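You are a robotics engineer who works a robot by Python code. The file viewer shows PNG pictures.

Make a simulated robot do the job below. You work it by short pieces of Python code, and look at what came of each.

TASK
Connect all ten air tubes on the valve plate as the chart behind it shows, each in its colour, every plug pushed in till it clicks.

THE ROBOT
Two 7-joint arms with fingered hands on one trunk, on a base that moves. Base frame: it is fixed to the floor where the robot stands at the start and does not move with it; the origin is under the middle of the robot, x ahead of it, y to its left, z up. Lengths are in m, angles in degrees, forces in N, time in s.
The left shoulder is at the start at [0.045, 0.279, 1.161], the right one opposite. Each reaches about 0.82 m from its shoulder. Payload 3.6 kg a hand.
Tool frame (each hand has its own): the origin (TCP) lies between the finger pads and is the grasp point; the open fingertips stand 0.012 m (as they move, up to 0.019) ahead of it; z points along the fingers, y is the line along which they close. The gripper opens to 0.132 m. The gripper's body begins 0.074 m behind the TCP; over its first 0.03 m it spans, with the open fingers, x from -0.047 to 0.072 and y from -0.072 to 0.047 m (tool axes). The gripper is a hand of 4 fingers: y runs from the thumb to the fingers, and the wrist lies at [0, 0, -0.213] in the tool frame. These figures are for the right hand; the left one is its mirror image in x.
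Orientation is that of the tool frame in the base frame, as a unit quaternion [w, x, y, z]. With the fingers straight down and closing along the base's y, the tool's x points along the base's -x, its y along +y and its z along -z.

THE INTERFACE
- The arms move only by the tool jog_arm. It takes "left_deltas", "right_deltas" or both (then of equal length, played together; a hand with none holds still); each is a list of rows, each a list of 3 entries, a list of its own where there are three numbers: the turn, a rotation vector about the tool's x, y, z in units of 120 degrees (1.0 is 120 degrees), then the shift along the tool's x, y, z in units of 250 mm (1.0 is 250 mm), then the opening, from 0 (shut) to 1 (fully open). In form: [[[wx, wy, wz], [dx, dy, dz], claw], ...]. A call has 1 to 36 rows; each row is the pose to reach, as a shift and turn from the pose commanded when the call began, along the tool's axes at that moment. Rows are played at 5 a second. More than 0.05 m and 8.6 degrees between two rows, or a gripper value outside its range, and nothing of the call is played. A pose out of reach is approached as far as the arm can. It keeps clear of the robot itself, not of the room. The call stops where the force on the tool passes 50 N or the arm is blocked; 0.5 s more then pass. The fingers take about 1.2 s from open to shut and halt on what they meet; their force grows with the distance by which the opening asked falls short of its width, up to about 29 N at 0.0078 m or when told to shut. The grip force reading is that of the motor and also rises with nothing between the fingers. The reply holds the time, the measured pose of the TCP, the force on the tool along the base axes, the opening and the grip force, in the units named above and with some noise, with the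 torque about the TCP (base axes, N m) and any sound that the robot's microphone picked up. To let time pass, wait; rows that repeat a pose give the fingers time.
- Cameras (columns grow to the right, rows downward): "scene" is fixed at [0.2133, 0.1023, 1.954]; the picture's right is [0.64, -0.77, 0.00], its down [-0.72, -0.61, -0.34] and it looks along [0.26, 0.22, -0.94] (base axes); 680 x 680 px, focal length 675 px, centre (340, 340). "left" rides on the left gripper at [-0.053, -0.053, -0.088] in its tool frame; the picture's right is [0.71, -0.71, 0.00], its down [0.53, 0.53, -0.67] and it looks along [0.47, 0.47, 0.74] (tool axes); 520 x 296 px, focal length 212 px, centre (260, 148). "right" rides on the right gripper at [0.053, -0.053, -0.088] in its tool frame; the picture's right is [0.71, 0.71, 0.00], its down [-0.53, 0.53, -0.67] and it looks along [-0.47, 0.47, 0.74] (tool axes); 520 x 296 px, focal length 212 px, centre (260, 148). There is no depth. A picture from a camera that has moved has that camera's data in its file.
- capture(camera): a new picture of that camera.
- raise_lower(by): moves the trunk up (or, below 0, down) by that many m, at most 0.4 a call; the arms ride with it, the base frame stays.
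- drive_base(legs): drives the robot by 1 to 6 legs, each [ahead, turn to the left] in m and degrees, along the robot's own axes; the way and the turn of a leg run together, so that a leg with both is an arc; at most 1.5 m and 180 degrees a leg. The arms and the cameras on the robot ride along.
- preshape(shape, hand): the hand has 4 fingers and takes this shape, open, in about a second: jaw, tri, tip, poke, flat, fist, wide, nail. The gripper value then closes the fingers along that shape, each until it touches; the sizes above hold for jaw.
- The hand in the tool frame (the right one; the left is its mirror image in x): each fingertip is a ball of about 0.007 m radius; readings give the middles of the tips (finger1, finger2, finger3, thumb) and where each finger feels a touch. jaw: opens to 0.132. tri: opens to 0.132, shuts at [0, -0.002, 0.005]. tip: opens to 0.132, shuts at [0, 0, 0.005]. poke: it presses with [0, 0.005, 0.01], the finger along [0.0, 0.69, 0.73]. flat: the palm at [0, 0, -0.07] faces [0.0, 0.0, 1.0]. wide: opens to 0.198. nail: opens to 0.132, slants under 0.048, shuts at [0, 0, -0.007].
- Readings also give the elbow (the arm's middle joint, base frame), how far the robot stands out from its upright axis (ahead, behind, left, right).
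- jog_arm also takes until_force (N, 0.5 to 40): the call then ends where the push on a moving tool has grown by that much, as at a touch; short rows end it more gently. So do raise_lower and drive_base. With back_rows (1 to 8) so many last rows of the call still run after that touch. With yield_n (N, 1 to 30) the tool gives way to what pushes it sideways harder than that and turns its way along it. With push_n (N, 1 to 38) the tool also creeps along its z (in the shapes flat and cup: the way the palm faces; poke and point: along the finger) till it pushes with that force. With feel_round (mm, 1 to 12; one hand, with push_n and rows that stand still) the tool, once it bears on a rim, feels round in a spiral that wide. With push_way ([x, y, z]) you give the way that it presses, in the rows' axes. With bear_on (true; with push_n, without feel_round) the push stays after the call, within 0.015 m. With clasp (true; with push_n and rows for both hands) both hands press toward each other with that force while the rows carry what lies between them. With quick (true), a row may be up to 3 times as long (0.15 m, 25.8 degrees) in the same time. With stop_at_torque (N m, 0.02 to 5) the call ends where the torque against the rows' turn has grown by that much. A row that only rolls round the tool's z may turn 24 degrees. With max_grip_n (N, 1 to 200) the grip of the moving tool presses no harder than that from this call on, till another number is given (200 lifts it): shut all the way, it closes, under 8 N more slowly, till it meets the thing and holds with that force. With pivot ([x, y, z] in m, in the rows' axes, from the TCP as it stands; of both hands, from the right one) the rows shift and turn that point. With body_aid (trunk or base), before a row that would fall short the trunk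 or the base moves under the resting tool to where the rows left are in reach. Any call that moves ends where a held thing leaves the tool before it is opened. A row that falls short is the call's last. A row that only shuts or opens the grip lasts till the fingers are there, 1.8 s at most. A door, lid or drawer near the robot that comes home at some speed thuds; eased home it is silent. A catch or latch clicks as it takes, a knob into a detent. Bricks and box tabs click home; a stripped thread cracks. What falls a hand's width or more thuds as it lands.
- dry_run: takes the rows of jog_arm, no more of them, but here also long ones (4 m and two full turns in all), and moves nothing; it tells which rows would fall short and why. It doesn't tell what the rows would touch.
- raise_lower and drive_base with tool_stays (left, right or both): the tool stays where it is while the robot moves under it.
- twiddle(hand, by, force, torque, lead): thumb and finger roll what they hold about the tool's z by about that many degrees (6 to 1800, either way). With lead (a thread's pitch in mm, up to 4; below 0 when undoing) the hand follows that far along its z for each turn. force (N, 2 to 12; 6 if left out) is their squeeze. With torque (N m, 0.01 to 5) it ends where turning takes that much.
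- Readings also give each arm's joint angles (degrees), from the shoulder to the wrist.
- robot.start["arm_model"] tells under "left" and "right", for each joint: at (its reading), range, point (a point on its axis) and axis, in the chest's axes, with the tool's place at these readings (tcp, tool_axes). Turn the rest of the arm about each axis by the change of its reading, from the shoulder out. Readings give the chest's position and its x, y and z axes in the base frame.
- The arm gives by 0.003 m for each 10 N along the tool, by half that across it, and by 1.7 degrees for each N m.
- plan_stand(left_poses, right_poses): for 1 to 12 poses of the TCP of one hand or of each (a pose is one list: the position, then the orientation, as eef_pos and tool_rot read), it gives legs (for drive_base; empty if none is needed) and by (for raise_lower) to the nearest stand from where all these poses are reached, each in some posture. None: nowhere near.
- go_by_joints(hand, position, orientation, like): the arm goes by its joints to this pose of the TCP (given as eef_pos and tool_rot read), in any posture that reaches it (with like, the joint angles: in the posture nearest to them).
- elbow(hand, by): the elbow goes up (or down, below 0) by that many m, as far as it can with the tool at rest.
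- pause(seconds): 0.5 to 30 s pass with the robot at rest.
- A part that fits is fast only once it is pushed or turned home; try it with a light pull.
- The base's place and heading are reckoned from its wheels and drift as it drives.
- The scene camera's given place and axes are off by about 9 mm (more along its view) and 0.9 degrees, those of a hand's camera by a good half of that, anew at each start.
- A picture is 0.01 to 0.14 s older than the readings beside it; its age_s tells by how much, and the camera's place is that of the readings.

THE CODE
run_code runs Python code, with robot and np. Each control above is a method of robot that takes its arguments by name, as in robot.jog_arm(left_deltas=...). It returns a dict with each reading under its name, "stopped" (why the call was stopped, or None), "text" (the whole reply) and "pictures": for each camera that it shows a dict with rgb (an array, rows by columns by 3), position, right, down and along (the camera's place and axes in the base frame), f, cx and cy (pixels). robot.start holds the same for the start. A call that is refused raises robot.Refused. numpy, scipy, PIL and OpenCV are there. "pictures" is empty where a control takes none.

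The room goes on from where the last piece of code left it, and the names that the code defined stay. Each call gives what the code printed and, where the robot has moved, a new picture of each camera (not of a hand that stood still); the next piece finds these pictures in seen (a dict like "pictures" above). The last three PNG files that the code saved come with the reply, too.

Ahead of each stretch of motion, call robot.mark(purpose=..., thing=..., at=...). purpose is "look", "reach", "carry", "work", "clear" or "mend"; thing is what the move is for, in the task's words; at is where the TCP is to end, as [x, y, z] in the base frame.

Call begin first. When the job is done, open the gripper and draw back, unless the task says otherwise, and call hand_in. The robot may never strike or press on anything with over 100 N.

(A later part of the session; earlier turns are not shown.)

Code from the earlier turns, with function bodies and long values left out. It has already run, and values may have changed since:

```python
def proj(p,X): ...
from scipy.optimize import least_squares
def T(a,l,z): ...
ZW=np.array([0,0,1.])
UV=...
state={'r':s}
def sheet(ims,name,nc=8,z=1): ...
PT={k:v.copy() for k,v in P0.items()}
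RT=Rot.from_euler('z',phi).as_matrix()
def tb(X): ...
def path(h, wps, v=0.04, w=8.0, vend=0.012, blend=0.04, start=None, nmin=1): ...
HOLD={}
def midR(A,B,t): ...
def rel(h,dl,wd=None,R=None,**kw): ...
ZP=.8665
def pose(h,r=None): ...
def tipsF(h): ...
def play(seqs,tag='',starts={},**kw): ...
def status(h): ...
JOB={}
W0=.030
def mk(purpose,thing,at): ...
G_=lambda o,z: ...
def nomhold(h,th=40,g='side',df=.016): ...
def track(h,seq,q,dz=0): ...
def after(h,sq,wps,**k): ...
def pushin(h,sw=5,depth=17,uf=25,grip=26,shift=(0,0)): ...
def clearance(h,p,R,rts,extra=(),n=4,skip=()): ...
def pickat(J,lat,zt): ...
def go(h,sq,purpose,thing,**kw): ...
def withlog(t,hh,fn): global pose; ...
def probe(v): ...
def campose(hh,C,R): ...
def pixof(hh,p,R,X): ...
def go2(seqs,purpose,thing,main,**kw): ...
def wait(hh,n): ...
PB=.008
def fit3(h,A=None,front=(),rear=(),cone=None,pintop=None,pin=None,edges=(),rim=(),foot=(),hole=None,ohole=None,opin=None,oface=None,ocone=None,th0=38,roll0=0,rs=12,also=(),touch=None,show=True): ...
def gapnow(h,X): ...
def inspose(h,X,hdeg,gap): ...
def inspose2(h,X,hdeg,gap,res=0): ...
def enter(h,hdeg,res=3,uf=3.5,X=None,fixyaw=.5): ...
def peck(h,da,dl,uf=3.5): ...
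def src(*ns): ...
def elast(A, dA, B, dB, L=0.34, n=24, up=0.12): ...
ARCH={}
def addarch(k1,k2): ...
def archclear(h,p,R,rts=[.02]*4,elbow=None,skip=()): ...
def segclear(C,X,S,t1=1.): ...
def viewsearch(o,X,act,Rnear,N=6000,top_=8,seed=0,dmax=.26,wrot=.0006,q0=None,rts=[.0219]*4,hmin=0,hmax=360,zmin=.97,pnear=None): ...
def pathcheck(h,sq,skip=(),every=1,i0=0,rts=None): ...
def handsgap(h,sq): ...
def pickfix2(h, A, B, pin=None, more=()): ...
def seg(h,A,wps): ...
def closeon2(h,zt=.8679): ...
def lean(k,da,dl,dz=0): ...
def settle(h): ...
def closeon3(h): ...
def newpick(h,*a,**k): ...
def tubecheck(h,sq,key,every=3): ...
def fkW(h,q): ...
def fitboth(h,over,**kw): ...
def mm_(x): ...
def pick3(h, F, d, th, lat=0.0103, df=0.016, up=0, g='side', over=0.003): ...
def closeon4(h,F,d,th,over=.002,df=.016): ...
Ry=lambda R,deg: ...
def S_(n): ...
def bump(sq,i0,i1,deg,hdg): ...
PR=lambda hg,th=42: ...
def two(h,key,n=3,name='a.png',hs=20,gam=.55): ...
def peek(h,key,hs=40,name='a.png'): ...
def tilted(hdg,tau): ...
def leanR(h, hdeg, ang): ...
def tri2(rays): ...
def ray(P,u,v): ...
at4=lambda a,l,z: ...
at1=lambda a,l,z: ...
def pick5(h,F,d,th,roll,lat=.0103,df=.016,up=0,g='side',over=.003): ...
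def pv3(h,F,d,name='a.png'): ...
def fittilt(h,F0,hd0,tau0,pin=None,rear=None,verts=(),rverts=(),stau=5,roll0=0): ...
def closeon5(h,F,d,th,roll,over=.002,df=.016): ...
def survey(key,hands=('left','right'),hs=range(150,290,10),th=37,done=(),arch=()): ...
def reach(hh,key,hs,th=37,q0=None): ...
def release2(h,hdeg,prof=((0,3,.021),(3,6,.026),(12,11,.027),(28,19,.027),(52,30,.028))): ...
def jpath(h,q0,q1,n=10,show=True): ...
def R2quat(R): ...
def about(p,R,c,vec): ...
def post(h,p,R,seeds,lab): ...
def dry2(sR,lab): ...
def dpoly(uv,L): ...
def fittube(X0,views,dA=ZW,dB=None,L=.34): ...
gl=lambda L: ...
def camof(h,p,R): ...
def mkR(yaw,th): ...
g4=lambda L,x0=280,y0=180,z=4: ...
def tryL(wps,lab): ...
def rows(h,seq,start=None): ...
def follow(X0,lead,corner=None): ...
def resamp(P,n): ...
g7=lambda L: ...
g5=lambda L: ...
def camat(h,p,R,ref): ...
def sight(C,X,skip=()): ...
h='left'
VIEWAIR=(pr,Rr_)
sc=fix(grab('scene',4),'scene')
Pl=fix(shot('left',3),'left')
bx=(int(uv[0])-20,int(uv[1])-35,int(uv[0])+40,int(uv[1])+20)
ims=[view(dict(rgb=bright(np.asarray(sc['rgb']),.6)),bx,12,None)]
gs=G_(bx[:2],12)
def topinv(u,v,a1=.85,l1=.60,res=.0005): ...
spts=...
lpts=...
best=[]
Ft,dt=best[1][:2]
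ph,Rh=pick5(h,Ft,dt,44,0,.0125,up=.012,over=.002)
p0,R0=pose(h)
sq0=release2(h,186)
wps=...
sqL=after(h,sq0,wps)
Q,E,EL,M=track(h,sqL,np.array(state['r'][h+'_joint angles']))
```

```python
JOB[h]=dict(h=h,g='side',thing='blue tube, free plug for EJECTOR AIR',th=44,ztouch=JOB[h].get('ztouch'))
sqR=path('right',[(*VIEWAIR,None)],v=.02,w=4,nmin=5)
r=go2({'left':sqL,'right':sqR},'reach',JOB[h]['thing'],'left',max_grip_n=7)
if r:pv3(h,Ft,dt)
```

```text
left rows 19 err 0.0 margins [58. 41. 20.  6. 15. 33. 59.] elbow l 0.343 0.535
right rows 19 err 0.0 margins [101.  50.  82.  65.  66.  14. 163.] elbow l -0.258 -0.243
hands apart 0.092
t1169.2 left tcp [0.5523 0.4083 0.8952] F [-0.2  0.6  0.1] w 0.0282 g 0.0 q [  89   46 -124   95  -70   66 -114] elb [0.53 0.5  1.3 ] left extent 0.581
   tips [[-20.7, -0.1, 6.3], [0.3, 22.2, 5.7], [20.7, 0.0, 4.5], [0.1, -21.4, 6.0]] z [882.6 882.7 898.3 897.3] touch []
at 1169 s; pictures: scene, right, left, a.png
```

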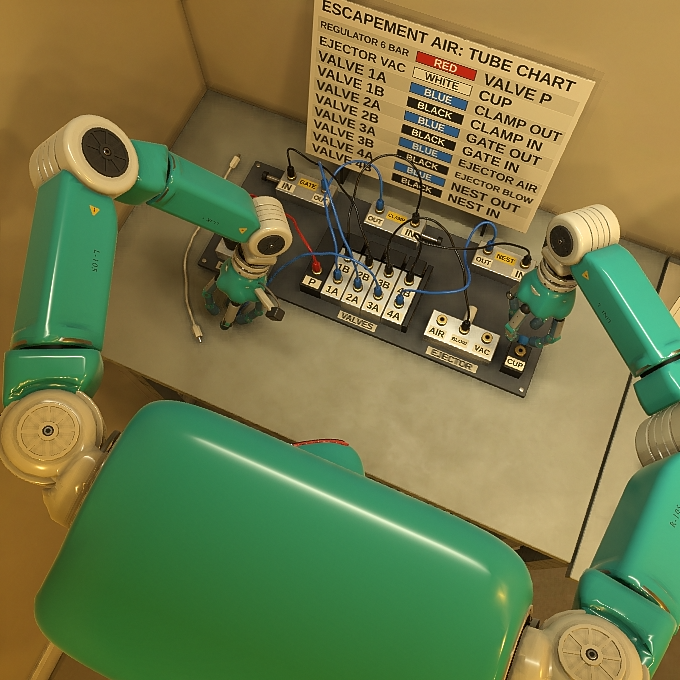

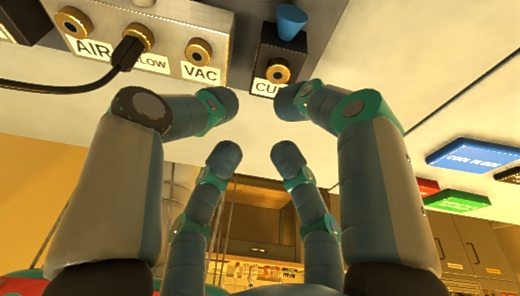

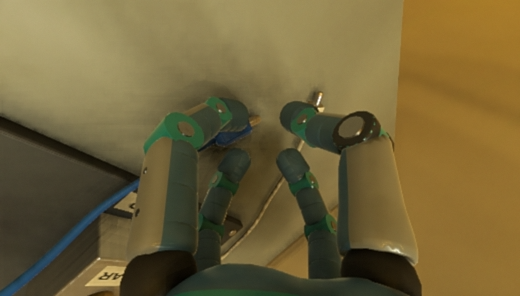

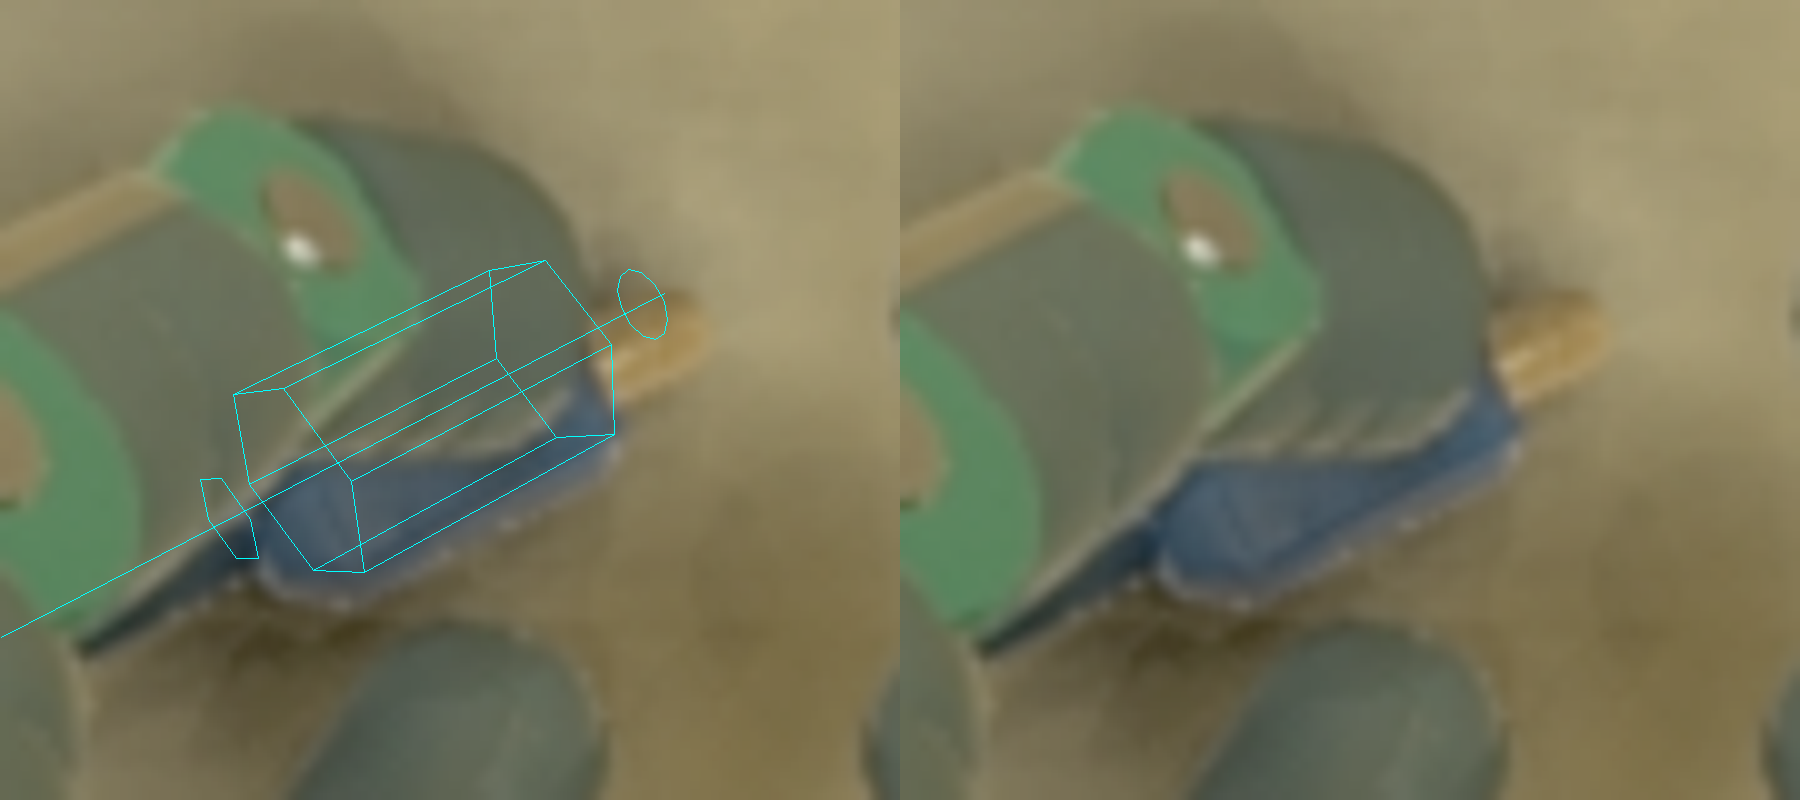

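```python
F2,d2=fittilt(h,Ft,149,15,pin=(672,332),rear=(258,545),verts=[(620,428),(610,466)],rverts=[(365,570),(352,604)],stau=10)
print(tb(F2),tb(d2),np.degrees(np.arcsin(-d2[2])))
print('scene dir fit',(proj(sc,F2-d2*.0237)-proj(sc,F2+d2*PB)).round(2),'seen',(gs(375,325)-gs(205,462)).round(2))
```

```text
[  0.5513   0.4117 159.1557   2.5822  27.8507   0.0001] [-1.2  0.1 -0.4 -0.5 -1.6  0.1 -0.3  0.8 -0.4  0.7  0.6 -0.5  2.  -0.7]
[0.5513 0.4117 0.8668] [-0.9336  0.3555 -0.0451] 2.5821824129151225
scene dir fit [ 13.22 -12.32] seen [ 14.17 -11.42]
at 1169 s; pictures: a.png
```

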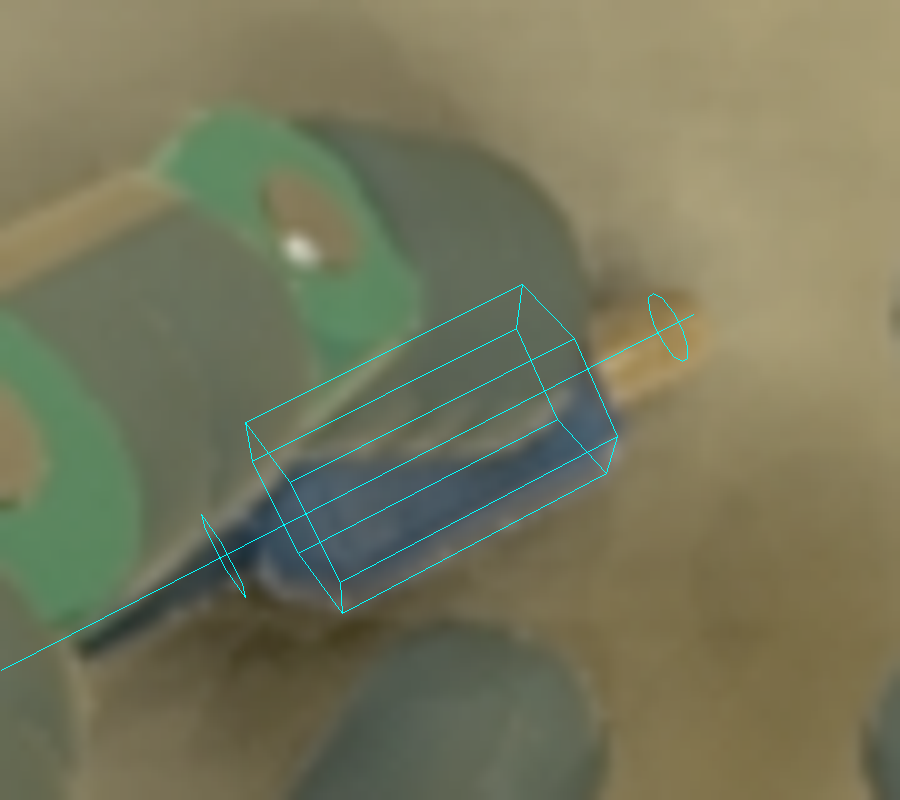

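```python
J=newpick(h,T(.5513,.4115,.8672),157,34,df=.0155)
p_=pickat(J,.0155,.867);print(clearance(h,p_,J['R'],[.021]*4,n=4),archclear(h,p_,J['R'])[:3])
p0,R0=pose(h)
mk('reach',J['thing'],p_)
r=play({h:[(pickat(J,.0155,.8785),midR(R0,J['R'],.6),W0),(pickat(J,.0155,.8745),J['R'],W0)]},max_grip_n=7)
settle(h)
```

```text
[('table', 0.3, 'f1.0.0'), ('plate', 11.5, 'f2.1.8'), ('reg', 17.7, 'f2.2.5'), ('knob', 25.5, 'palm')] [('REG-P', -23, 'palm'), ('A3-tr', 2, 'f1.0.0'), ('A1-CO', 36, 'palm')]
  >> stopped in row 7 (left hand): the force on the tool changed by as much as was asked; the commanded pose now lies on the row's line, as far along as the tool got
t1172.0 left tcp [0.5604 0.4083 0.8804] F [-0.9 -1.   1.4] w 0.0283 g 0.1 q [  85   42 -124   84  -62   70 -116] elb [0.53 0.49 1.28] left extent 0.568
   tips [[-21.3, -0.5, 4.9], [0.4, 20.9, 4.8], [20.7, 0.0, 4.5], [0.1, -21.4, 6.0]] z [868.1 868.3 884.8 883.9] touch [[-20, 4, 13], [-4, 20, 13], None, None]
tip z at touch 0.8679
at 1172 s; pictures: scene, left, a.png
```

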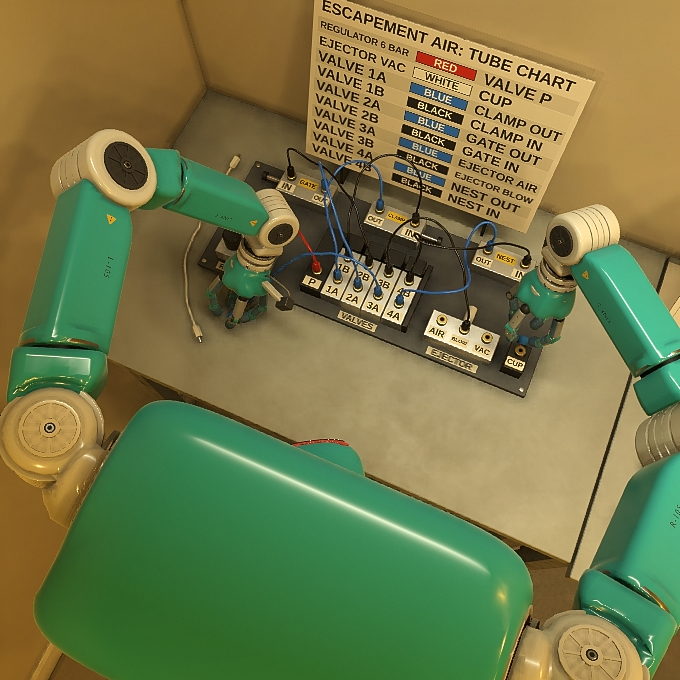

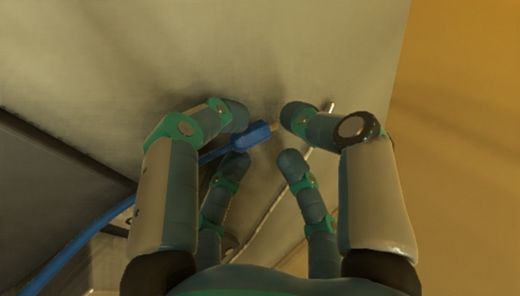

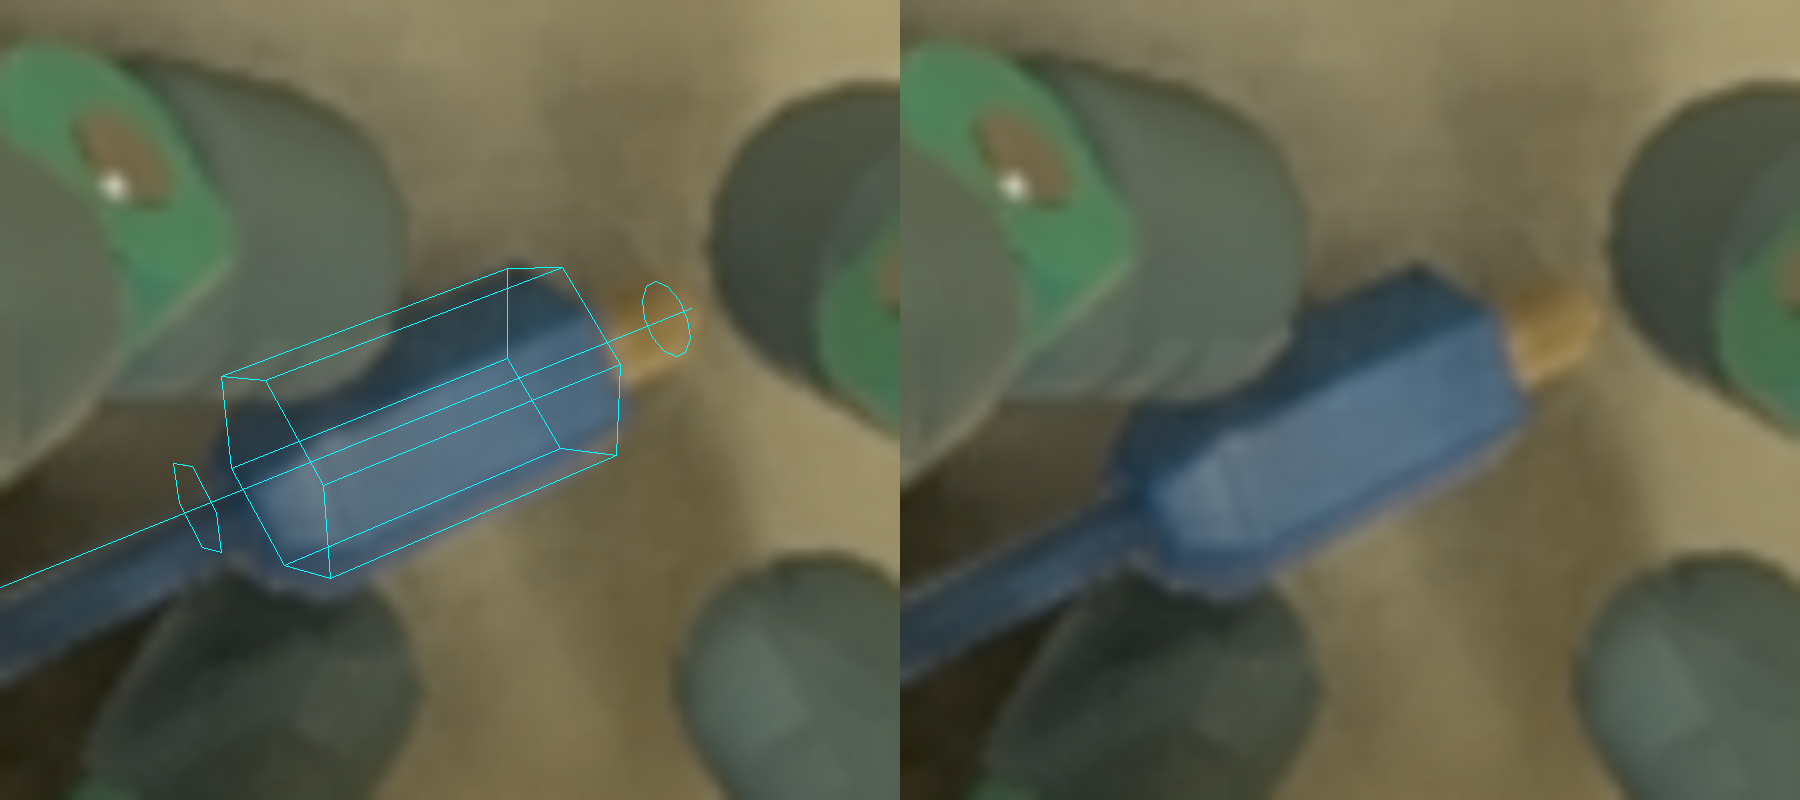

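```python
F2,d2=fittilt(h,J['F'],157,8,pin=(660,328),rear=(235,520),verts=[(515,260),(590,315),(628,402),(605,452)],rverts=[(325,440),(365,535),(335,600)],stau=8)
print(tb(F2),tb(d2),np.degrees(np.arcsin(-d2[2])))
tp=tipsF(h);m=tp[:2].mean(0);e=np.cross(d2,ZW);e/=np.linalg.norm(e);n_=np.cross(e,d2);print('pinch mid rel plug: behind %.1f side %.1f over %.1f'%((F2-m)@d2*1000,(m-F2)@e*1000,(m-F2)@n_*1000))
```

```text
[  0.5514   0.4122 160.7953   0.5795  33.0615  -0.0001] [-0.9 -0.1  0.1 -1.3 -1.3  0.5  0.4  0.  -0.6 -0.6 -0.4  1.4 -0.8  1.4  0.  -1.   0.6  0.7  1.9 -1.2]
[0.5514 0.4122 0.8666] [-0.9443  0.3289 -0.0101] 0.5795454085935566
pinch mid rel plug: behind 19.2 side -1.5 over 1.4
at 1172 s; pictures: a.png
```

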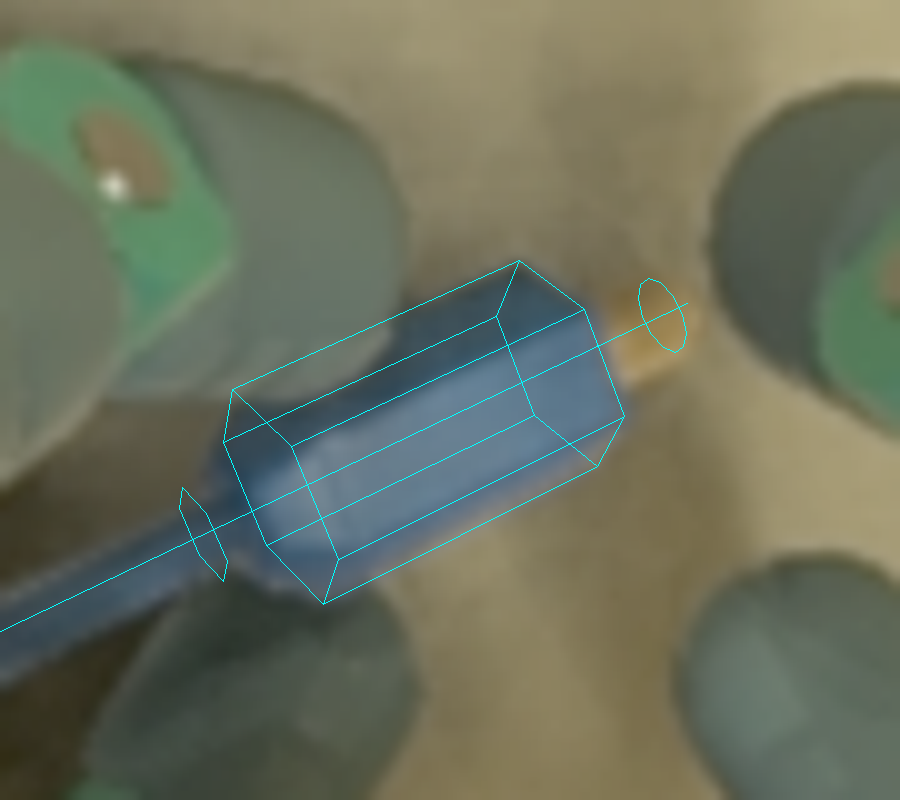

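```python
J=newpick(h,T(.5514,.4122,.8685),155.5,34,df=.0155,yaw=1.5)
zt0=J['ztouch'];J['ztouch']=zt0+.0013
r=closeon3(h);J['ztouch']=zt0
```

```text
t1187.7 left tcp [0.5605 0.4084 0.8806] F [0.1 0.  0. ] w 0.0207 g 7.1 q [  85   42 -124   84  -62   70 -116] elb [0.53 0.49 1.28] left extent 0.568
   tips [[-15.3, -0.5, 2.9], [0.1, 14.6, 3.0], [8.2, 0.0, 0.8], [0.6, -10.6, 1.6]] z [872.4 872.4 883.2 883.7] touch [[-12, 3, 3], [-4, 12, 4], None, None]
at 1189 s; pictures: scene, left, a.png
```

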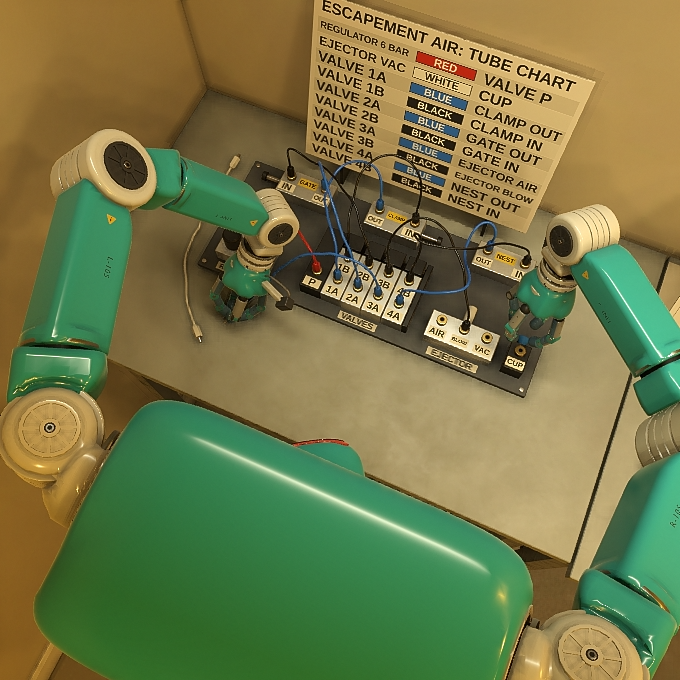

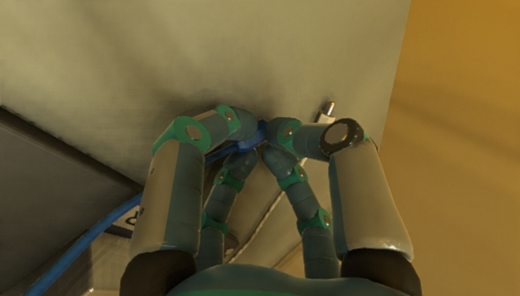

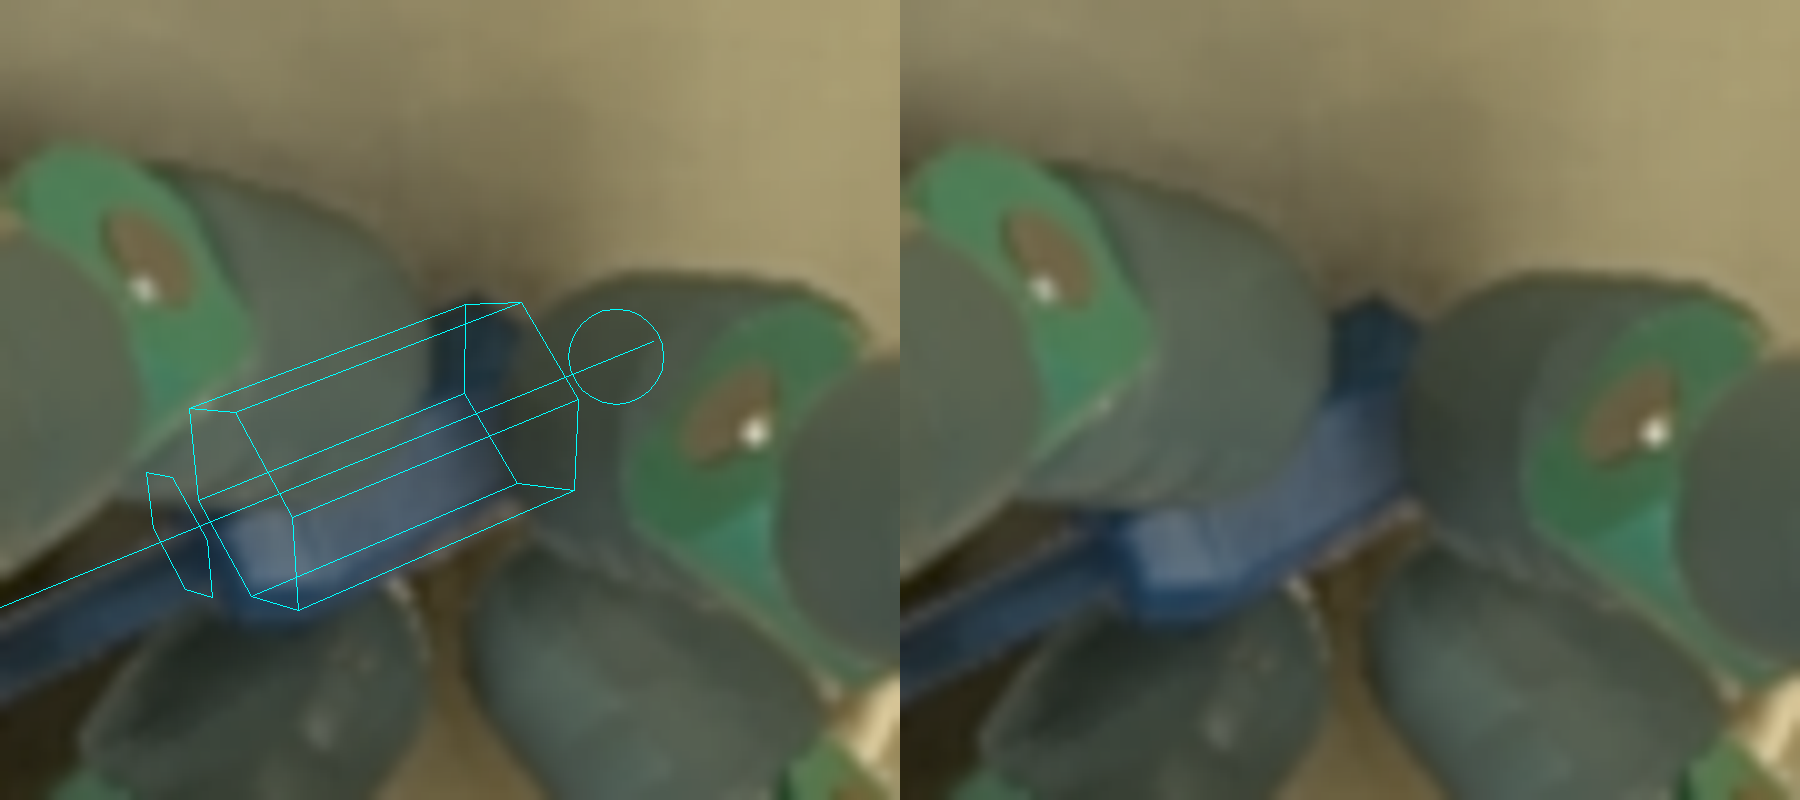

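```python
HOLD[h]=nomhold(h,39);HOLD[h]['x'][4]=0;HOLD[h]['F']=HOLD[h]['F']+(np.sin(np.radians(39))*UV[h,'side']-np.cos(np.radians(39))*ZW)*.002
ARCH.pop(('A3','tr'),None)
pH,RH=inspose2(h,PT['AIR'],183,.008,4)
wps=[(T(.552,.405,.91),PR(158,28),0),(T(.545,.33,.965),PR(168,-5),0),(T(.555,.20,.985),PR(182,-38),0),(T(.605,.09,.975),PR(185,-45),0),(pH+T(-.012,0,.012),RH,0),(pH,RH,0)]
sqL=path(h,wps,v=.033,w=7,blend=.045)
Q,E,EL,M=track(h,sqL,np.array(state['r'][h+'_joint angles']))
for i in range(0,len(sqL),3):print(i,tb(sqL[i][0]).round(3),Q[i].round(),E[i].round(4),EL[i].round(2))
pathcheck(h,sqL,skip=('AIR',),i0=3);handsgap(h,sqL);tubecheck(h,sqL,'A3',3)
print(robot.dry_run(left_deltas=rows('left',sqL))['text'][:200])
```

```text
0 [0.555 0.405 0.901] [  88.   47. -124.   93.  -65.   66. -111.] 0.0 [0.53 0.51 1.3 ]
3 [0.548 0.364 0.94 ] [  96.   56. -123.  115.  -84.   51.  -84.] 0.0 [0.5  0.54 1.36]
6 [0.546 0.313 0.968] [  99.   56. -121.  132. -116.   50.  -43.] 0.0 [0.5  0.53 1.37]
9 [0.552 0.239 0.979] [  96.   39. -115.  136. -137.   72.   -6.] 0.0 [0.54 0.45 1.34]
12 [0.575 0.155 0.981] [  94.   20. -108.  124. -138.   88.    3.] 0.0 [0.56 0.36 1.3 ]
15 [0.627 0.082 0.965] [  91.    9. -105.  102. -139.   86.   -4.] 0.0 [0.55 0.31 1.27]
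18 [0.671 0.069 0.937] [  87.    7. -106.   90. -143.   79.  -11.] 0.0 [0.54 0.3  1.24]
left 19 rows; err 0.0000 margin 7 elbow l 0.30..0.54 [(6, 'B3-BLOW', 'f1.1.2', 18), (12, 'A4-NO', 'f2.1.0', 18), (17.9, 'BLOW', 'f1.0.2', 18), (25.5, 'ejector', 'f4.1.0', 18), (40.8, 'valve', 'f3.1.5', 18), (66.4, 'table', 'f1.0.0', 3)]
other hand 0.031
0 [0.555 0.405 0.901] span 0.245 len 0.340 min radius 0.076 top 1.003 [('REG-P', 19), ('A1-CO', 16), ('B1-CI', 60), ('A2-GO', 17), ('B2-GI', 54), ('B3-BLOW', 46), ('A4-NO', 38), ('B4-NI', 59)]
3 [0.548 0.364 0.94 ] span 0.210 len 0.340 min radius 0.074 top 1.040 [('REG-P', 41), ('A1-CO', 40), ('B1-CI', 73), ('A2-GO', 35), ('B2-GI', 59), ('B3-BLOW', 46), ('A4-NO', 38), ('B4-NI', 59)]
6 [0.546 0.313 0.968] span 0.176 len 0.340 min radius 0.064 top 1.071 [('REG-P', 81), ('A1-CO', 75), ('B1-CI', 89), ('A2-GO', 37), ('B2-GI', 59), ('B3-BLOW', 46), ('A4-NO', 38), ('B4-NI', 59)]
9 [0.552 0.239 0.979] span 0.138 len 0.340 min radius 0.054 top 1.091 [('REG-P', 115), ('A1-CO', 76), ('B1-CI', 89), ('A2-GO', 37), ('B2-GI', 59), ('B3-BLOW', 46), ('A4-NO', 38), ('B4-NI', 59)]
12 [0.575 0.155 0.981] span 0.115 len 0.340 min radius 0.049 top 1.098 [('REG-P', 114), ('A1-CO', 76), ('B1-CI', 83), ('A2-GO', 37), ('B2-GI', 57), ('B3-BLOW', 46), ('A4-NO', 38), ('B4-NI', 59)]
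15 [0.627 0.082 0.965] span 0.120 len 0.340 min radius 0.052 top 1.090 [('REG-P', 110), ('A1-CO', 75), ('B1-CI', 85), ('A2-GO', 37), ('B2-GI', 59), ('B3-BLOW', 46), ('A4-NO', 38), ('B4-NI', 59)]
18 [0.671 0.069 0.937] span 0.117 len 0.340 min radius 0.053 top 1.076 [('REG-P', 112), ('A1-CO', 76), ('B1-CI', 88), ('A2-GO', 37), ('B2-GI', 59), ('B3-BLOW', 27), ('A4-NO', 25), ('B4-NI', 59)]
every row is in reach
left fingertips at the last pose, as now bent (base frame): [[0.631, 0.256, 0.94], [0.624, 0.275, 0.94], [0.614, 0.267, 0.93], [0.618, 0.255, 0.928]]
at 1192 s; pictures: scene
```

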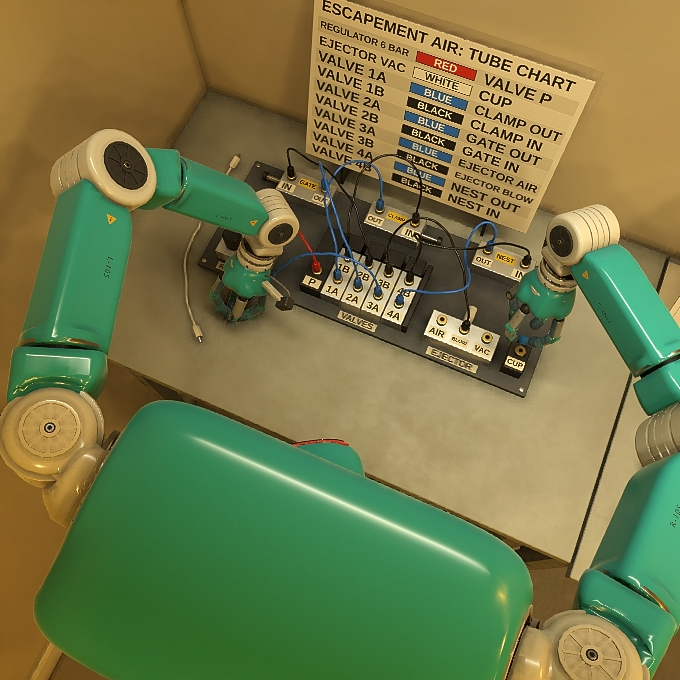

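```python
r=go(h,sqL,'carry','blue tube, plug to EJECTOR AIR',max_grip_n=9)
if r: two(h,'AIR',n=4,hs=24)
```

```text
rows 19 err 0.0 margins [71. 30. 23.  8. 21. 27. 61.] elbow l 0.302 0.544
t1198.0 left tcp [0.6694 0.0681 0.9343] F [-0.1  0.6  0.7] w 0.021 g 8.9 q [  91    5 -110   91 -140   76   -7] elb [0.54 0.28 1.26] left extent 0.45
   tips [[-14.6, 0.4, 3.0], [-0.5, 14.1, 3.5], [6.3, -0.3, -0.4], [0.0, -9.6, 1.4]] z [939.9 939.5 931.2 928.3] touch [[-11, 3, 3], [-3, 11, 2], None, None]
at 1200 s; pictures: scene, left, a.png
```

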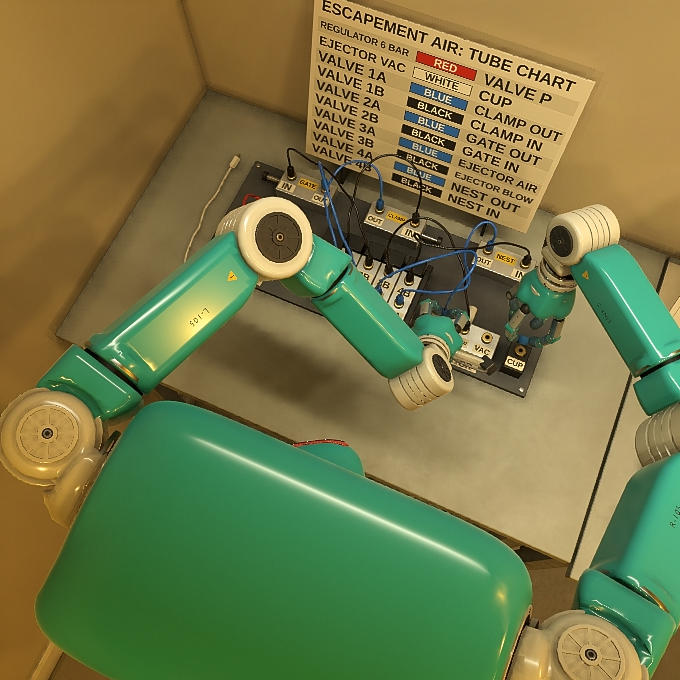

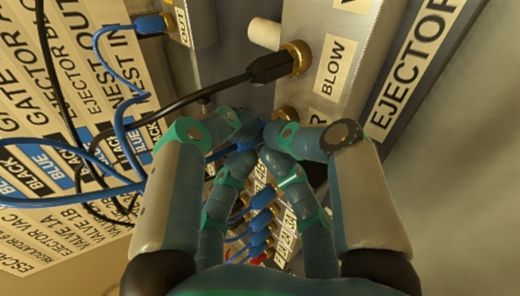

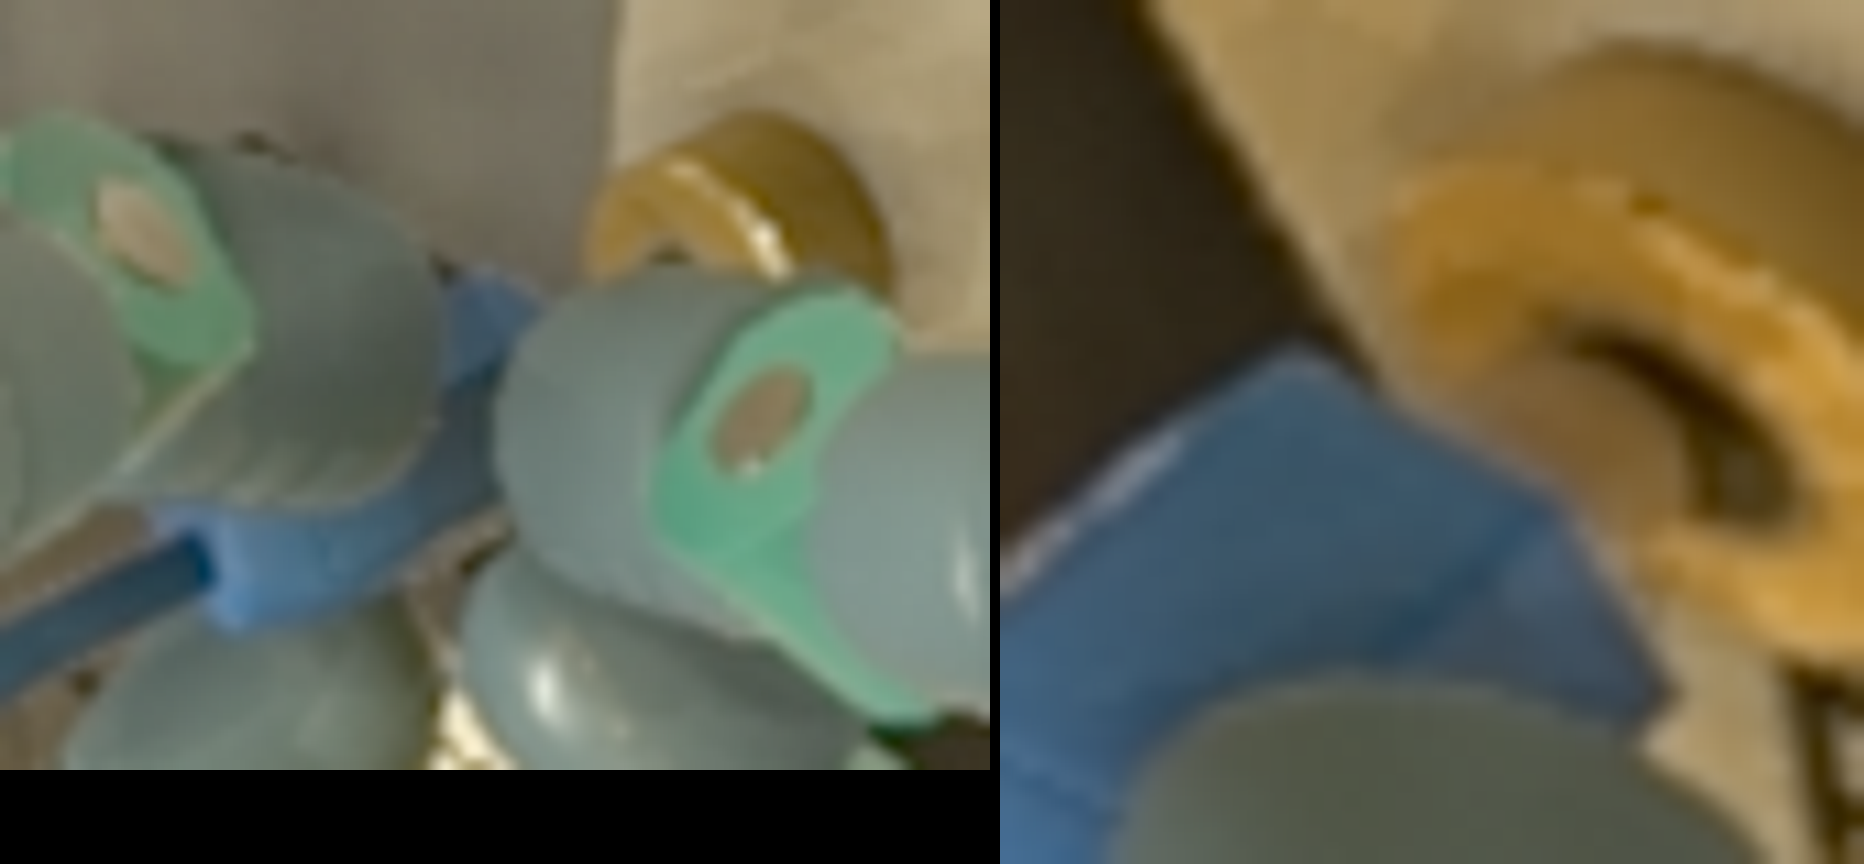

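```python
fitboth(h,[(300,345),(555,500),(668,700)],rear=[(0,(292,622)),(60,(318,578))],edges=[(0,(400,568)),(0,(470,527)),(120,(470,378))],front=[(180,(480,272))],rim=[(588,255),(605,195),(665,158),(730,187),(780,250)],foot=[(765,112),(830,150),(875,225),(892,290)],ohole=(665,425),opin=(588,458),th0=41,roll0=30)
```

```text
theta 39.4 u 1.2 z 18.0 w 0.2 (tips -0.2) roll 27.3 yaw -2.5 | pinch 18.4 behind the face, 4.0 over the axis socket [-0.5 -0.6  2.8] rms 0.69 max 1.5
pin tip - hole (mm) [ 1.  -0.2  1.1] tilt 4.3 top leans [0.06 0.04]
theta 38.5 u 1.4 z 17.8 w 0.2 (tips -0.2) roll 28.3 yaw -2.0 | pinch 18.4 behind the face, 4.0 over the axis socket [-0.7 -0.8  3.2] rms 0.69 max 2.0
pin tip - hole (mm) [ 0.9 -0.   0.7] tilt 4.8 top leans [0.08 0.03]
at 1200 s; pictures: a.png
```

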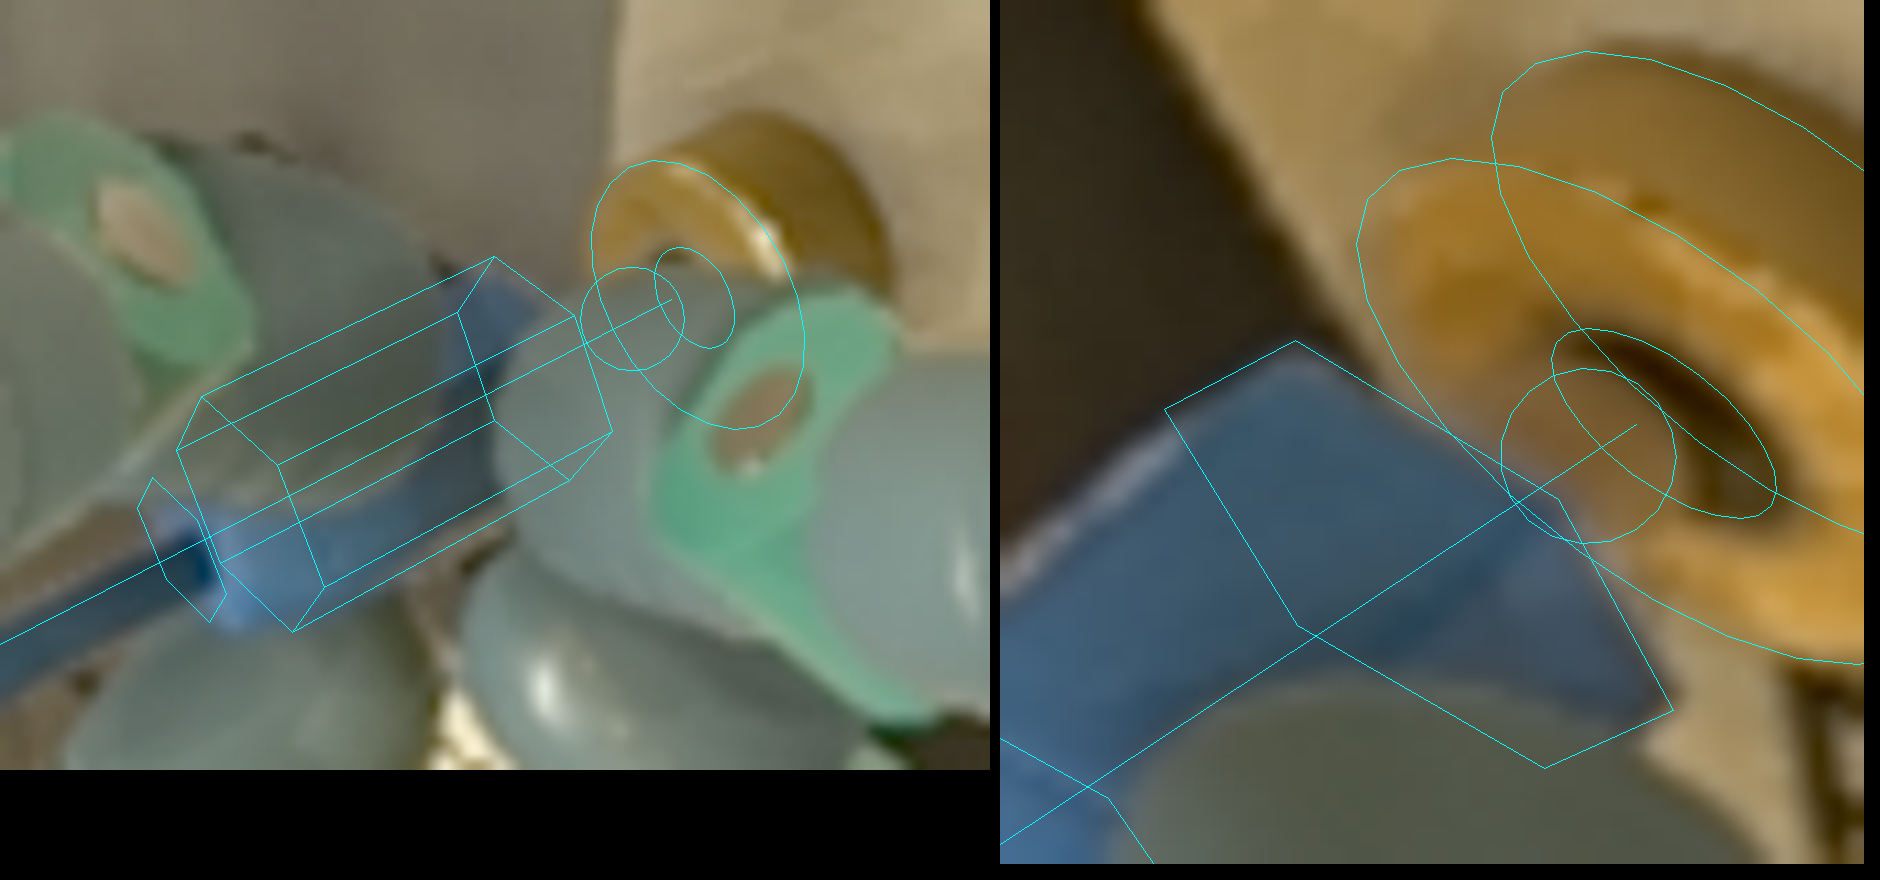

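```python
JOB[h].update(hdeg=183,res=4,thing='blue tube, plug into EJECTOR AIR')
mk('work',JOB[h]['thing'],pose(h)[0]-[0,0,.012])
r=rel(h,[(-.9,0,0),(-.9,0,-1.5),(-.9,0,-3.5),(-.9,0,-5.5),(-.9,0,-7.5),(-.9,0,-9.5),(-.9,0,-11)],until_force=3.5);status(h);gapnow(h,JOB[h]['X'])
two(h,'AIR',n=3,hs=30)
```

```text
>> stopped in row 7 (left hand): the force on the tool changed by as much as was asked; the commanded pose now lies on the row's line, as far along as the tool got
t1202.7 left tcp [0.6685 0.0685 0.9285] F [-0.6  1.2 -1.6] w 0.021 g 9.0 q [  90    5 -111   90 -140   76   -7] elb [0.54 0.29 1.25] left extent 0.45
   tips [[-14.6, 0.4, 3.0], [-0.5, 14.1, 3.5], [6.3, -0.3, -0.4], [0.0, -9.6, 1.4]] z [934.2 933.7 925.4 922.6] touch [[-11, 3, 3], [-3, 12, 5], None, None]
pin tip - hole (mm) [-0.1  0.4 -5. ] tilt 4.8 top leans [0.08 0.03]
at 1205 s; pictures: scene, left, a.png
```

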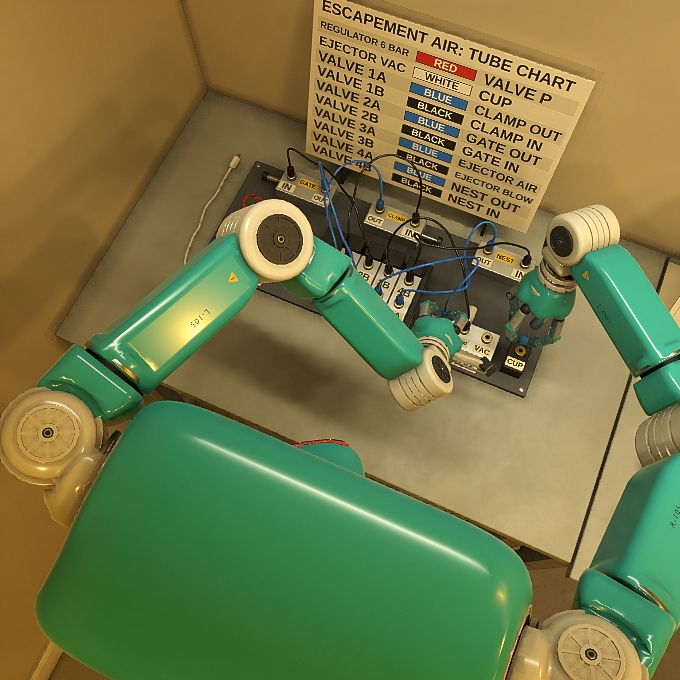

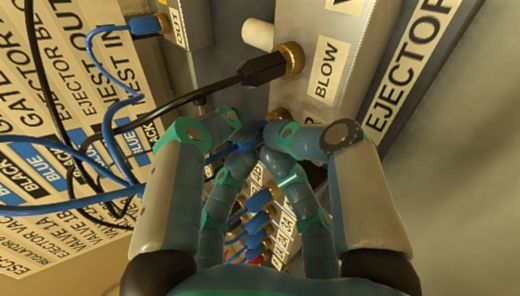

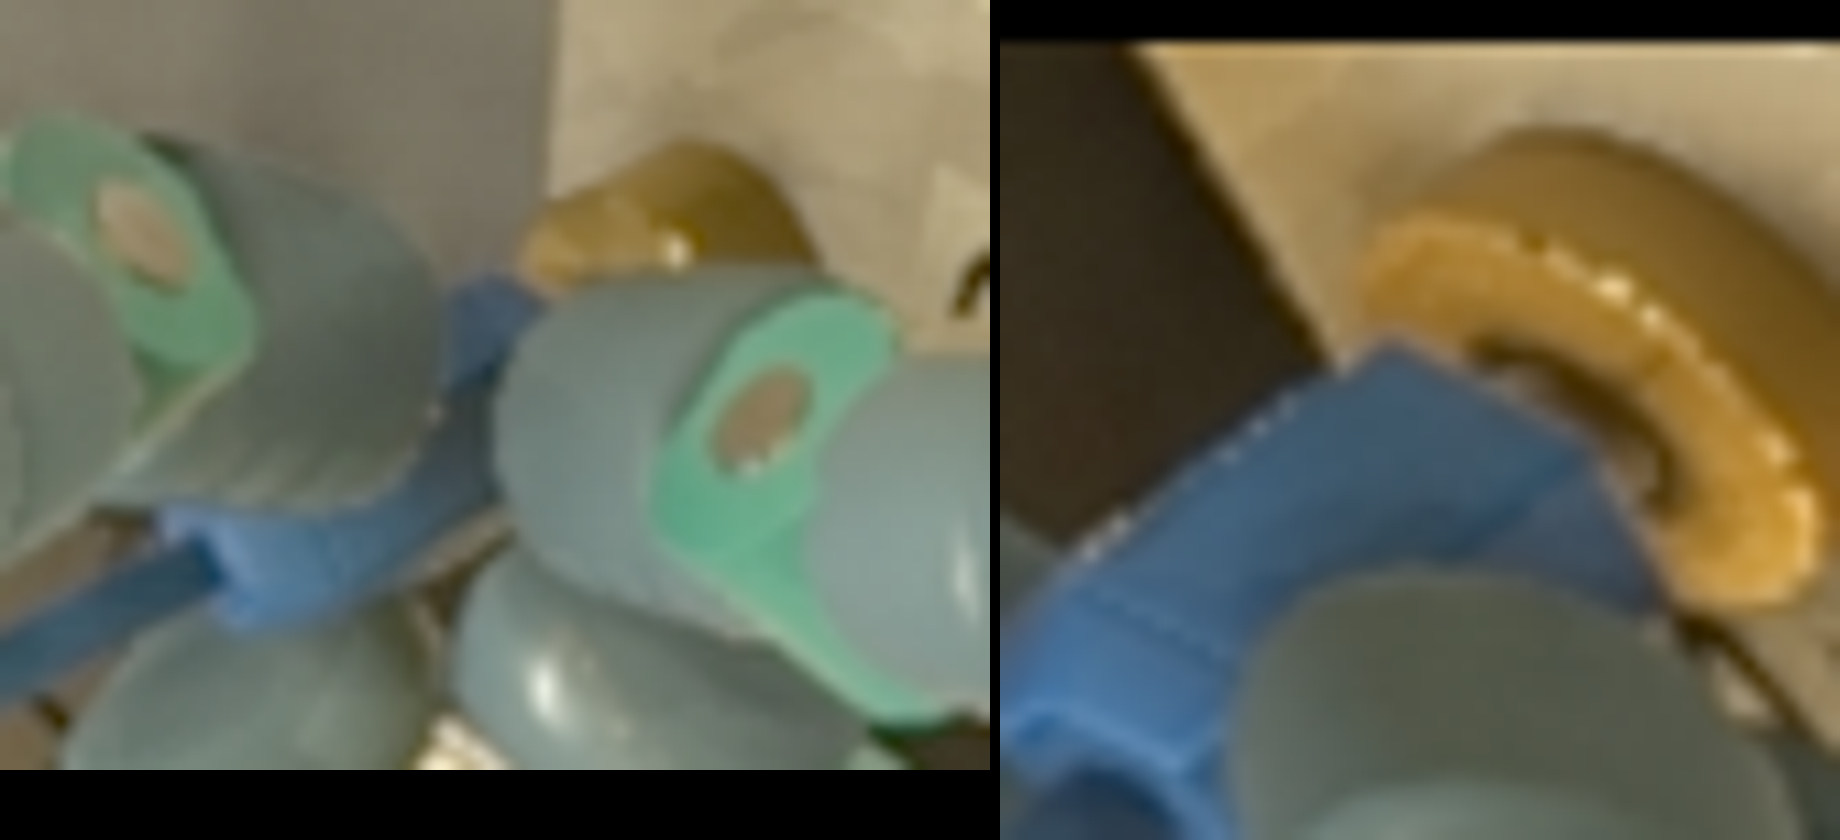

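```python
r=pushin(h,sw=3,depth=17,shift=(-.8,0))
print(r.get('heard'))
peek(h,'AIR',34)
```

```text
>> heard snap
t1208.2 left tcp [0.668  0.0684 0.9211] F [ 2.5  1.4 17.3] w 0.0214 g 26.3 q [  89    5 -110   88 -139   75   -8] elb [0.54 0.29 1.25] left extent 0.45
   tips [[-14.6, 0.4, 3.0], [0.5, 12.6, 2.9], [1.6, -0.6, -3.3], [-0.1, -6.8, -0.3]] z [926.5 925.2 922.4 918. ] touch [[-11, 4, 4], [-4, 12, 6], None, None]
pin tip - hole (mm) [ -1.1   0.2 -12.7] tilt 6.5 top leans [0.11 0.04]
snap
at 1209 s; pictures: scene, left, a.png
```

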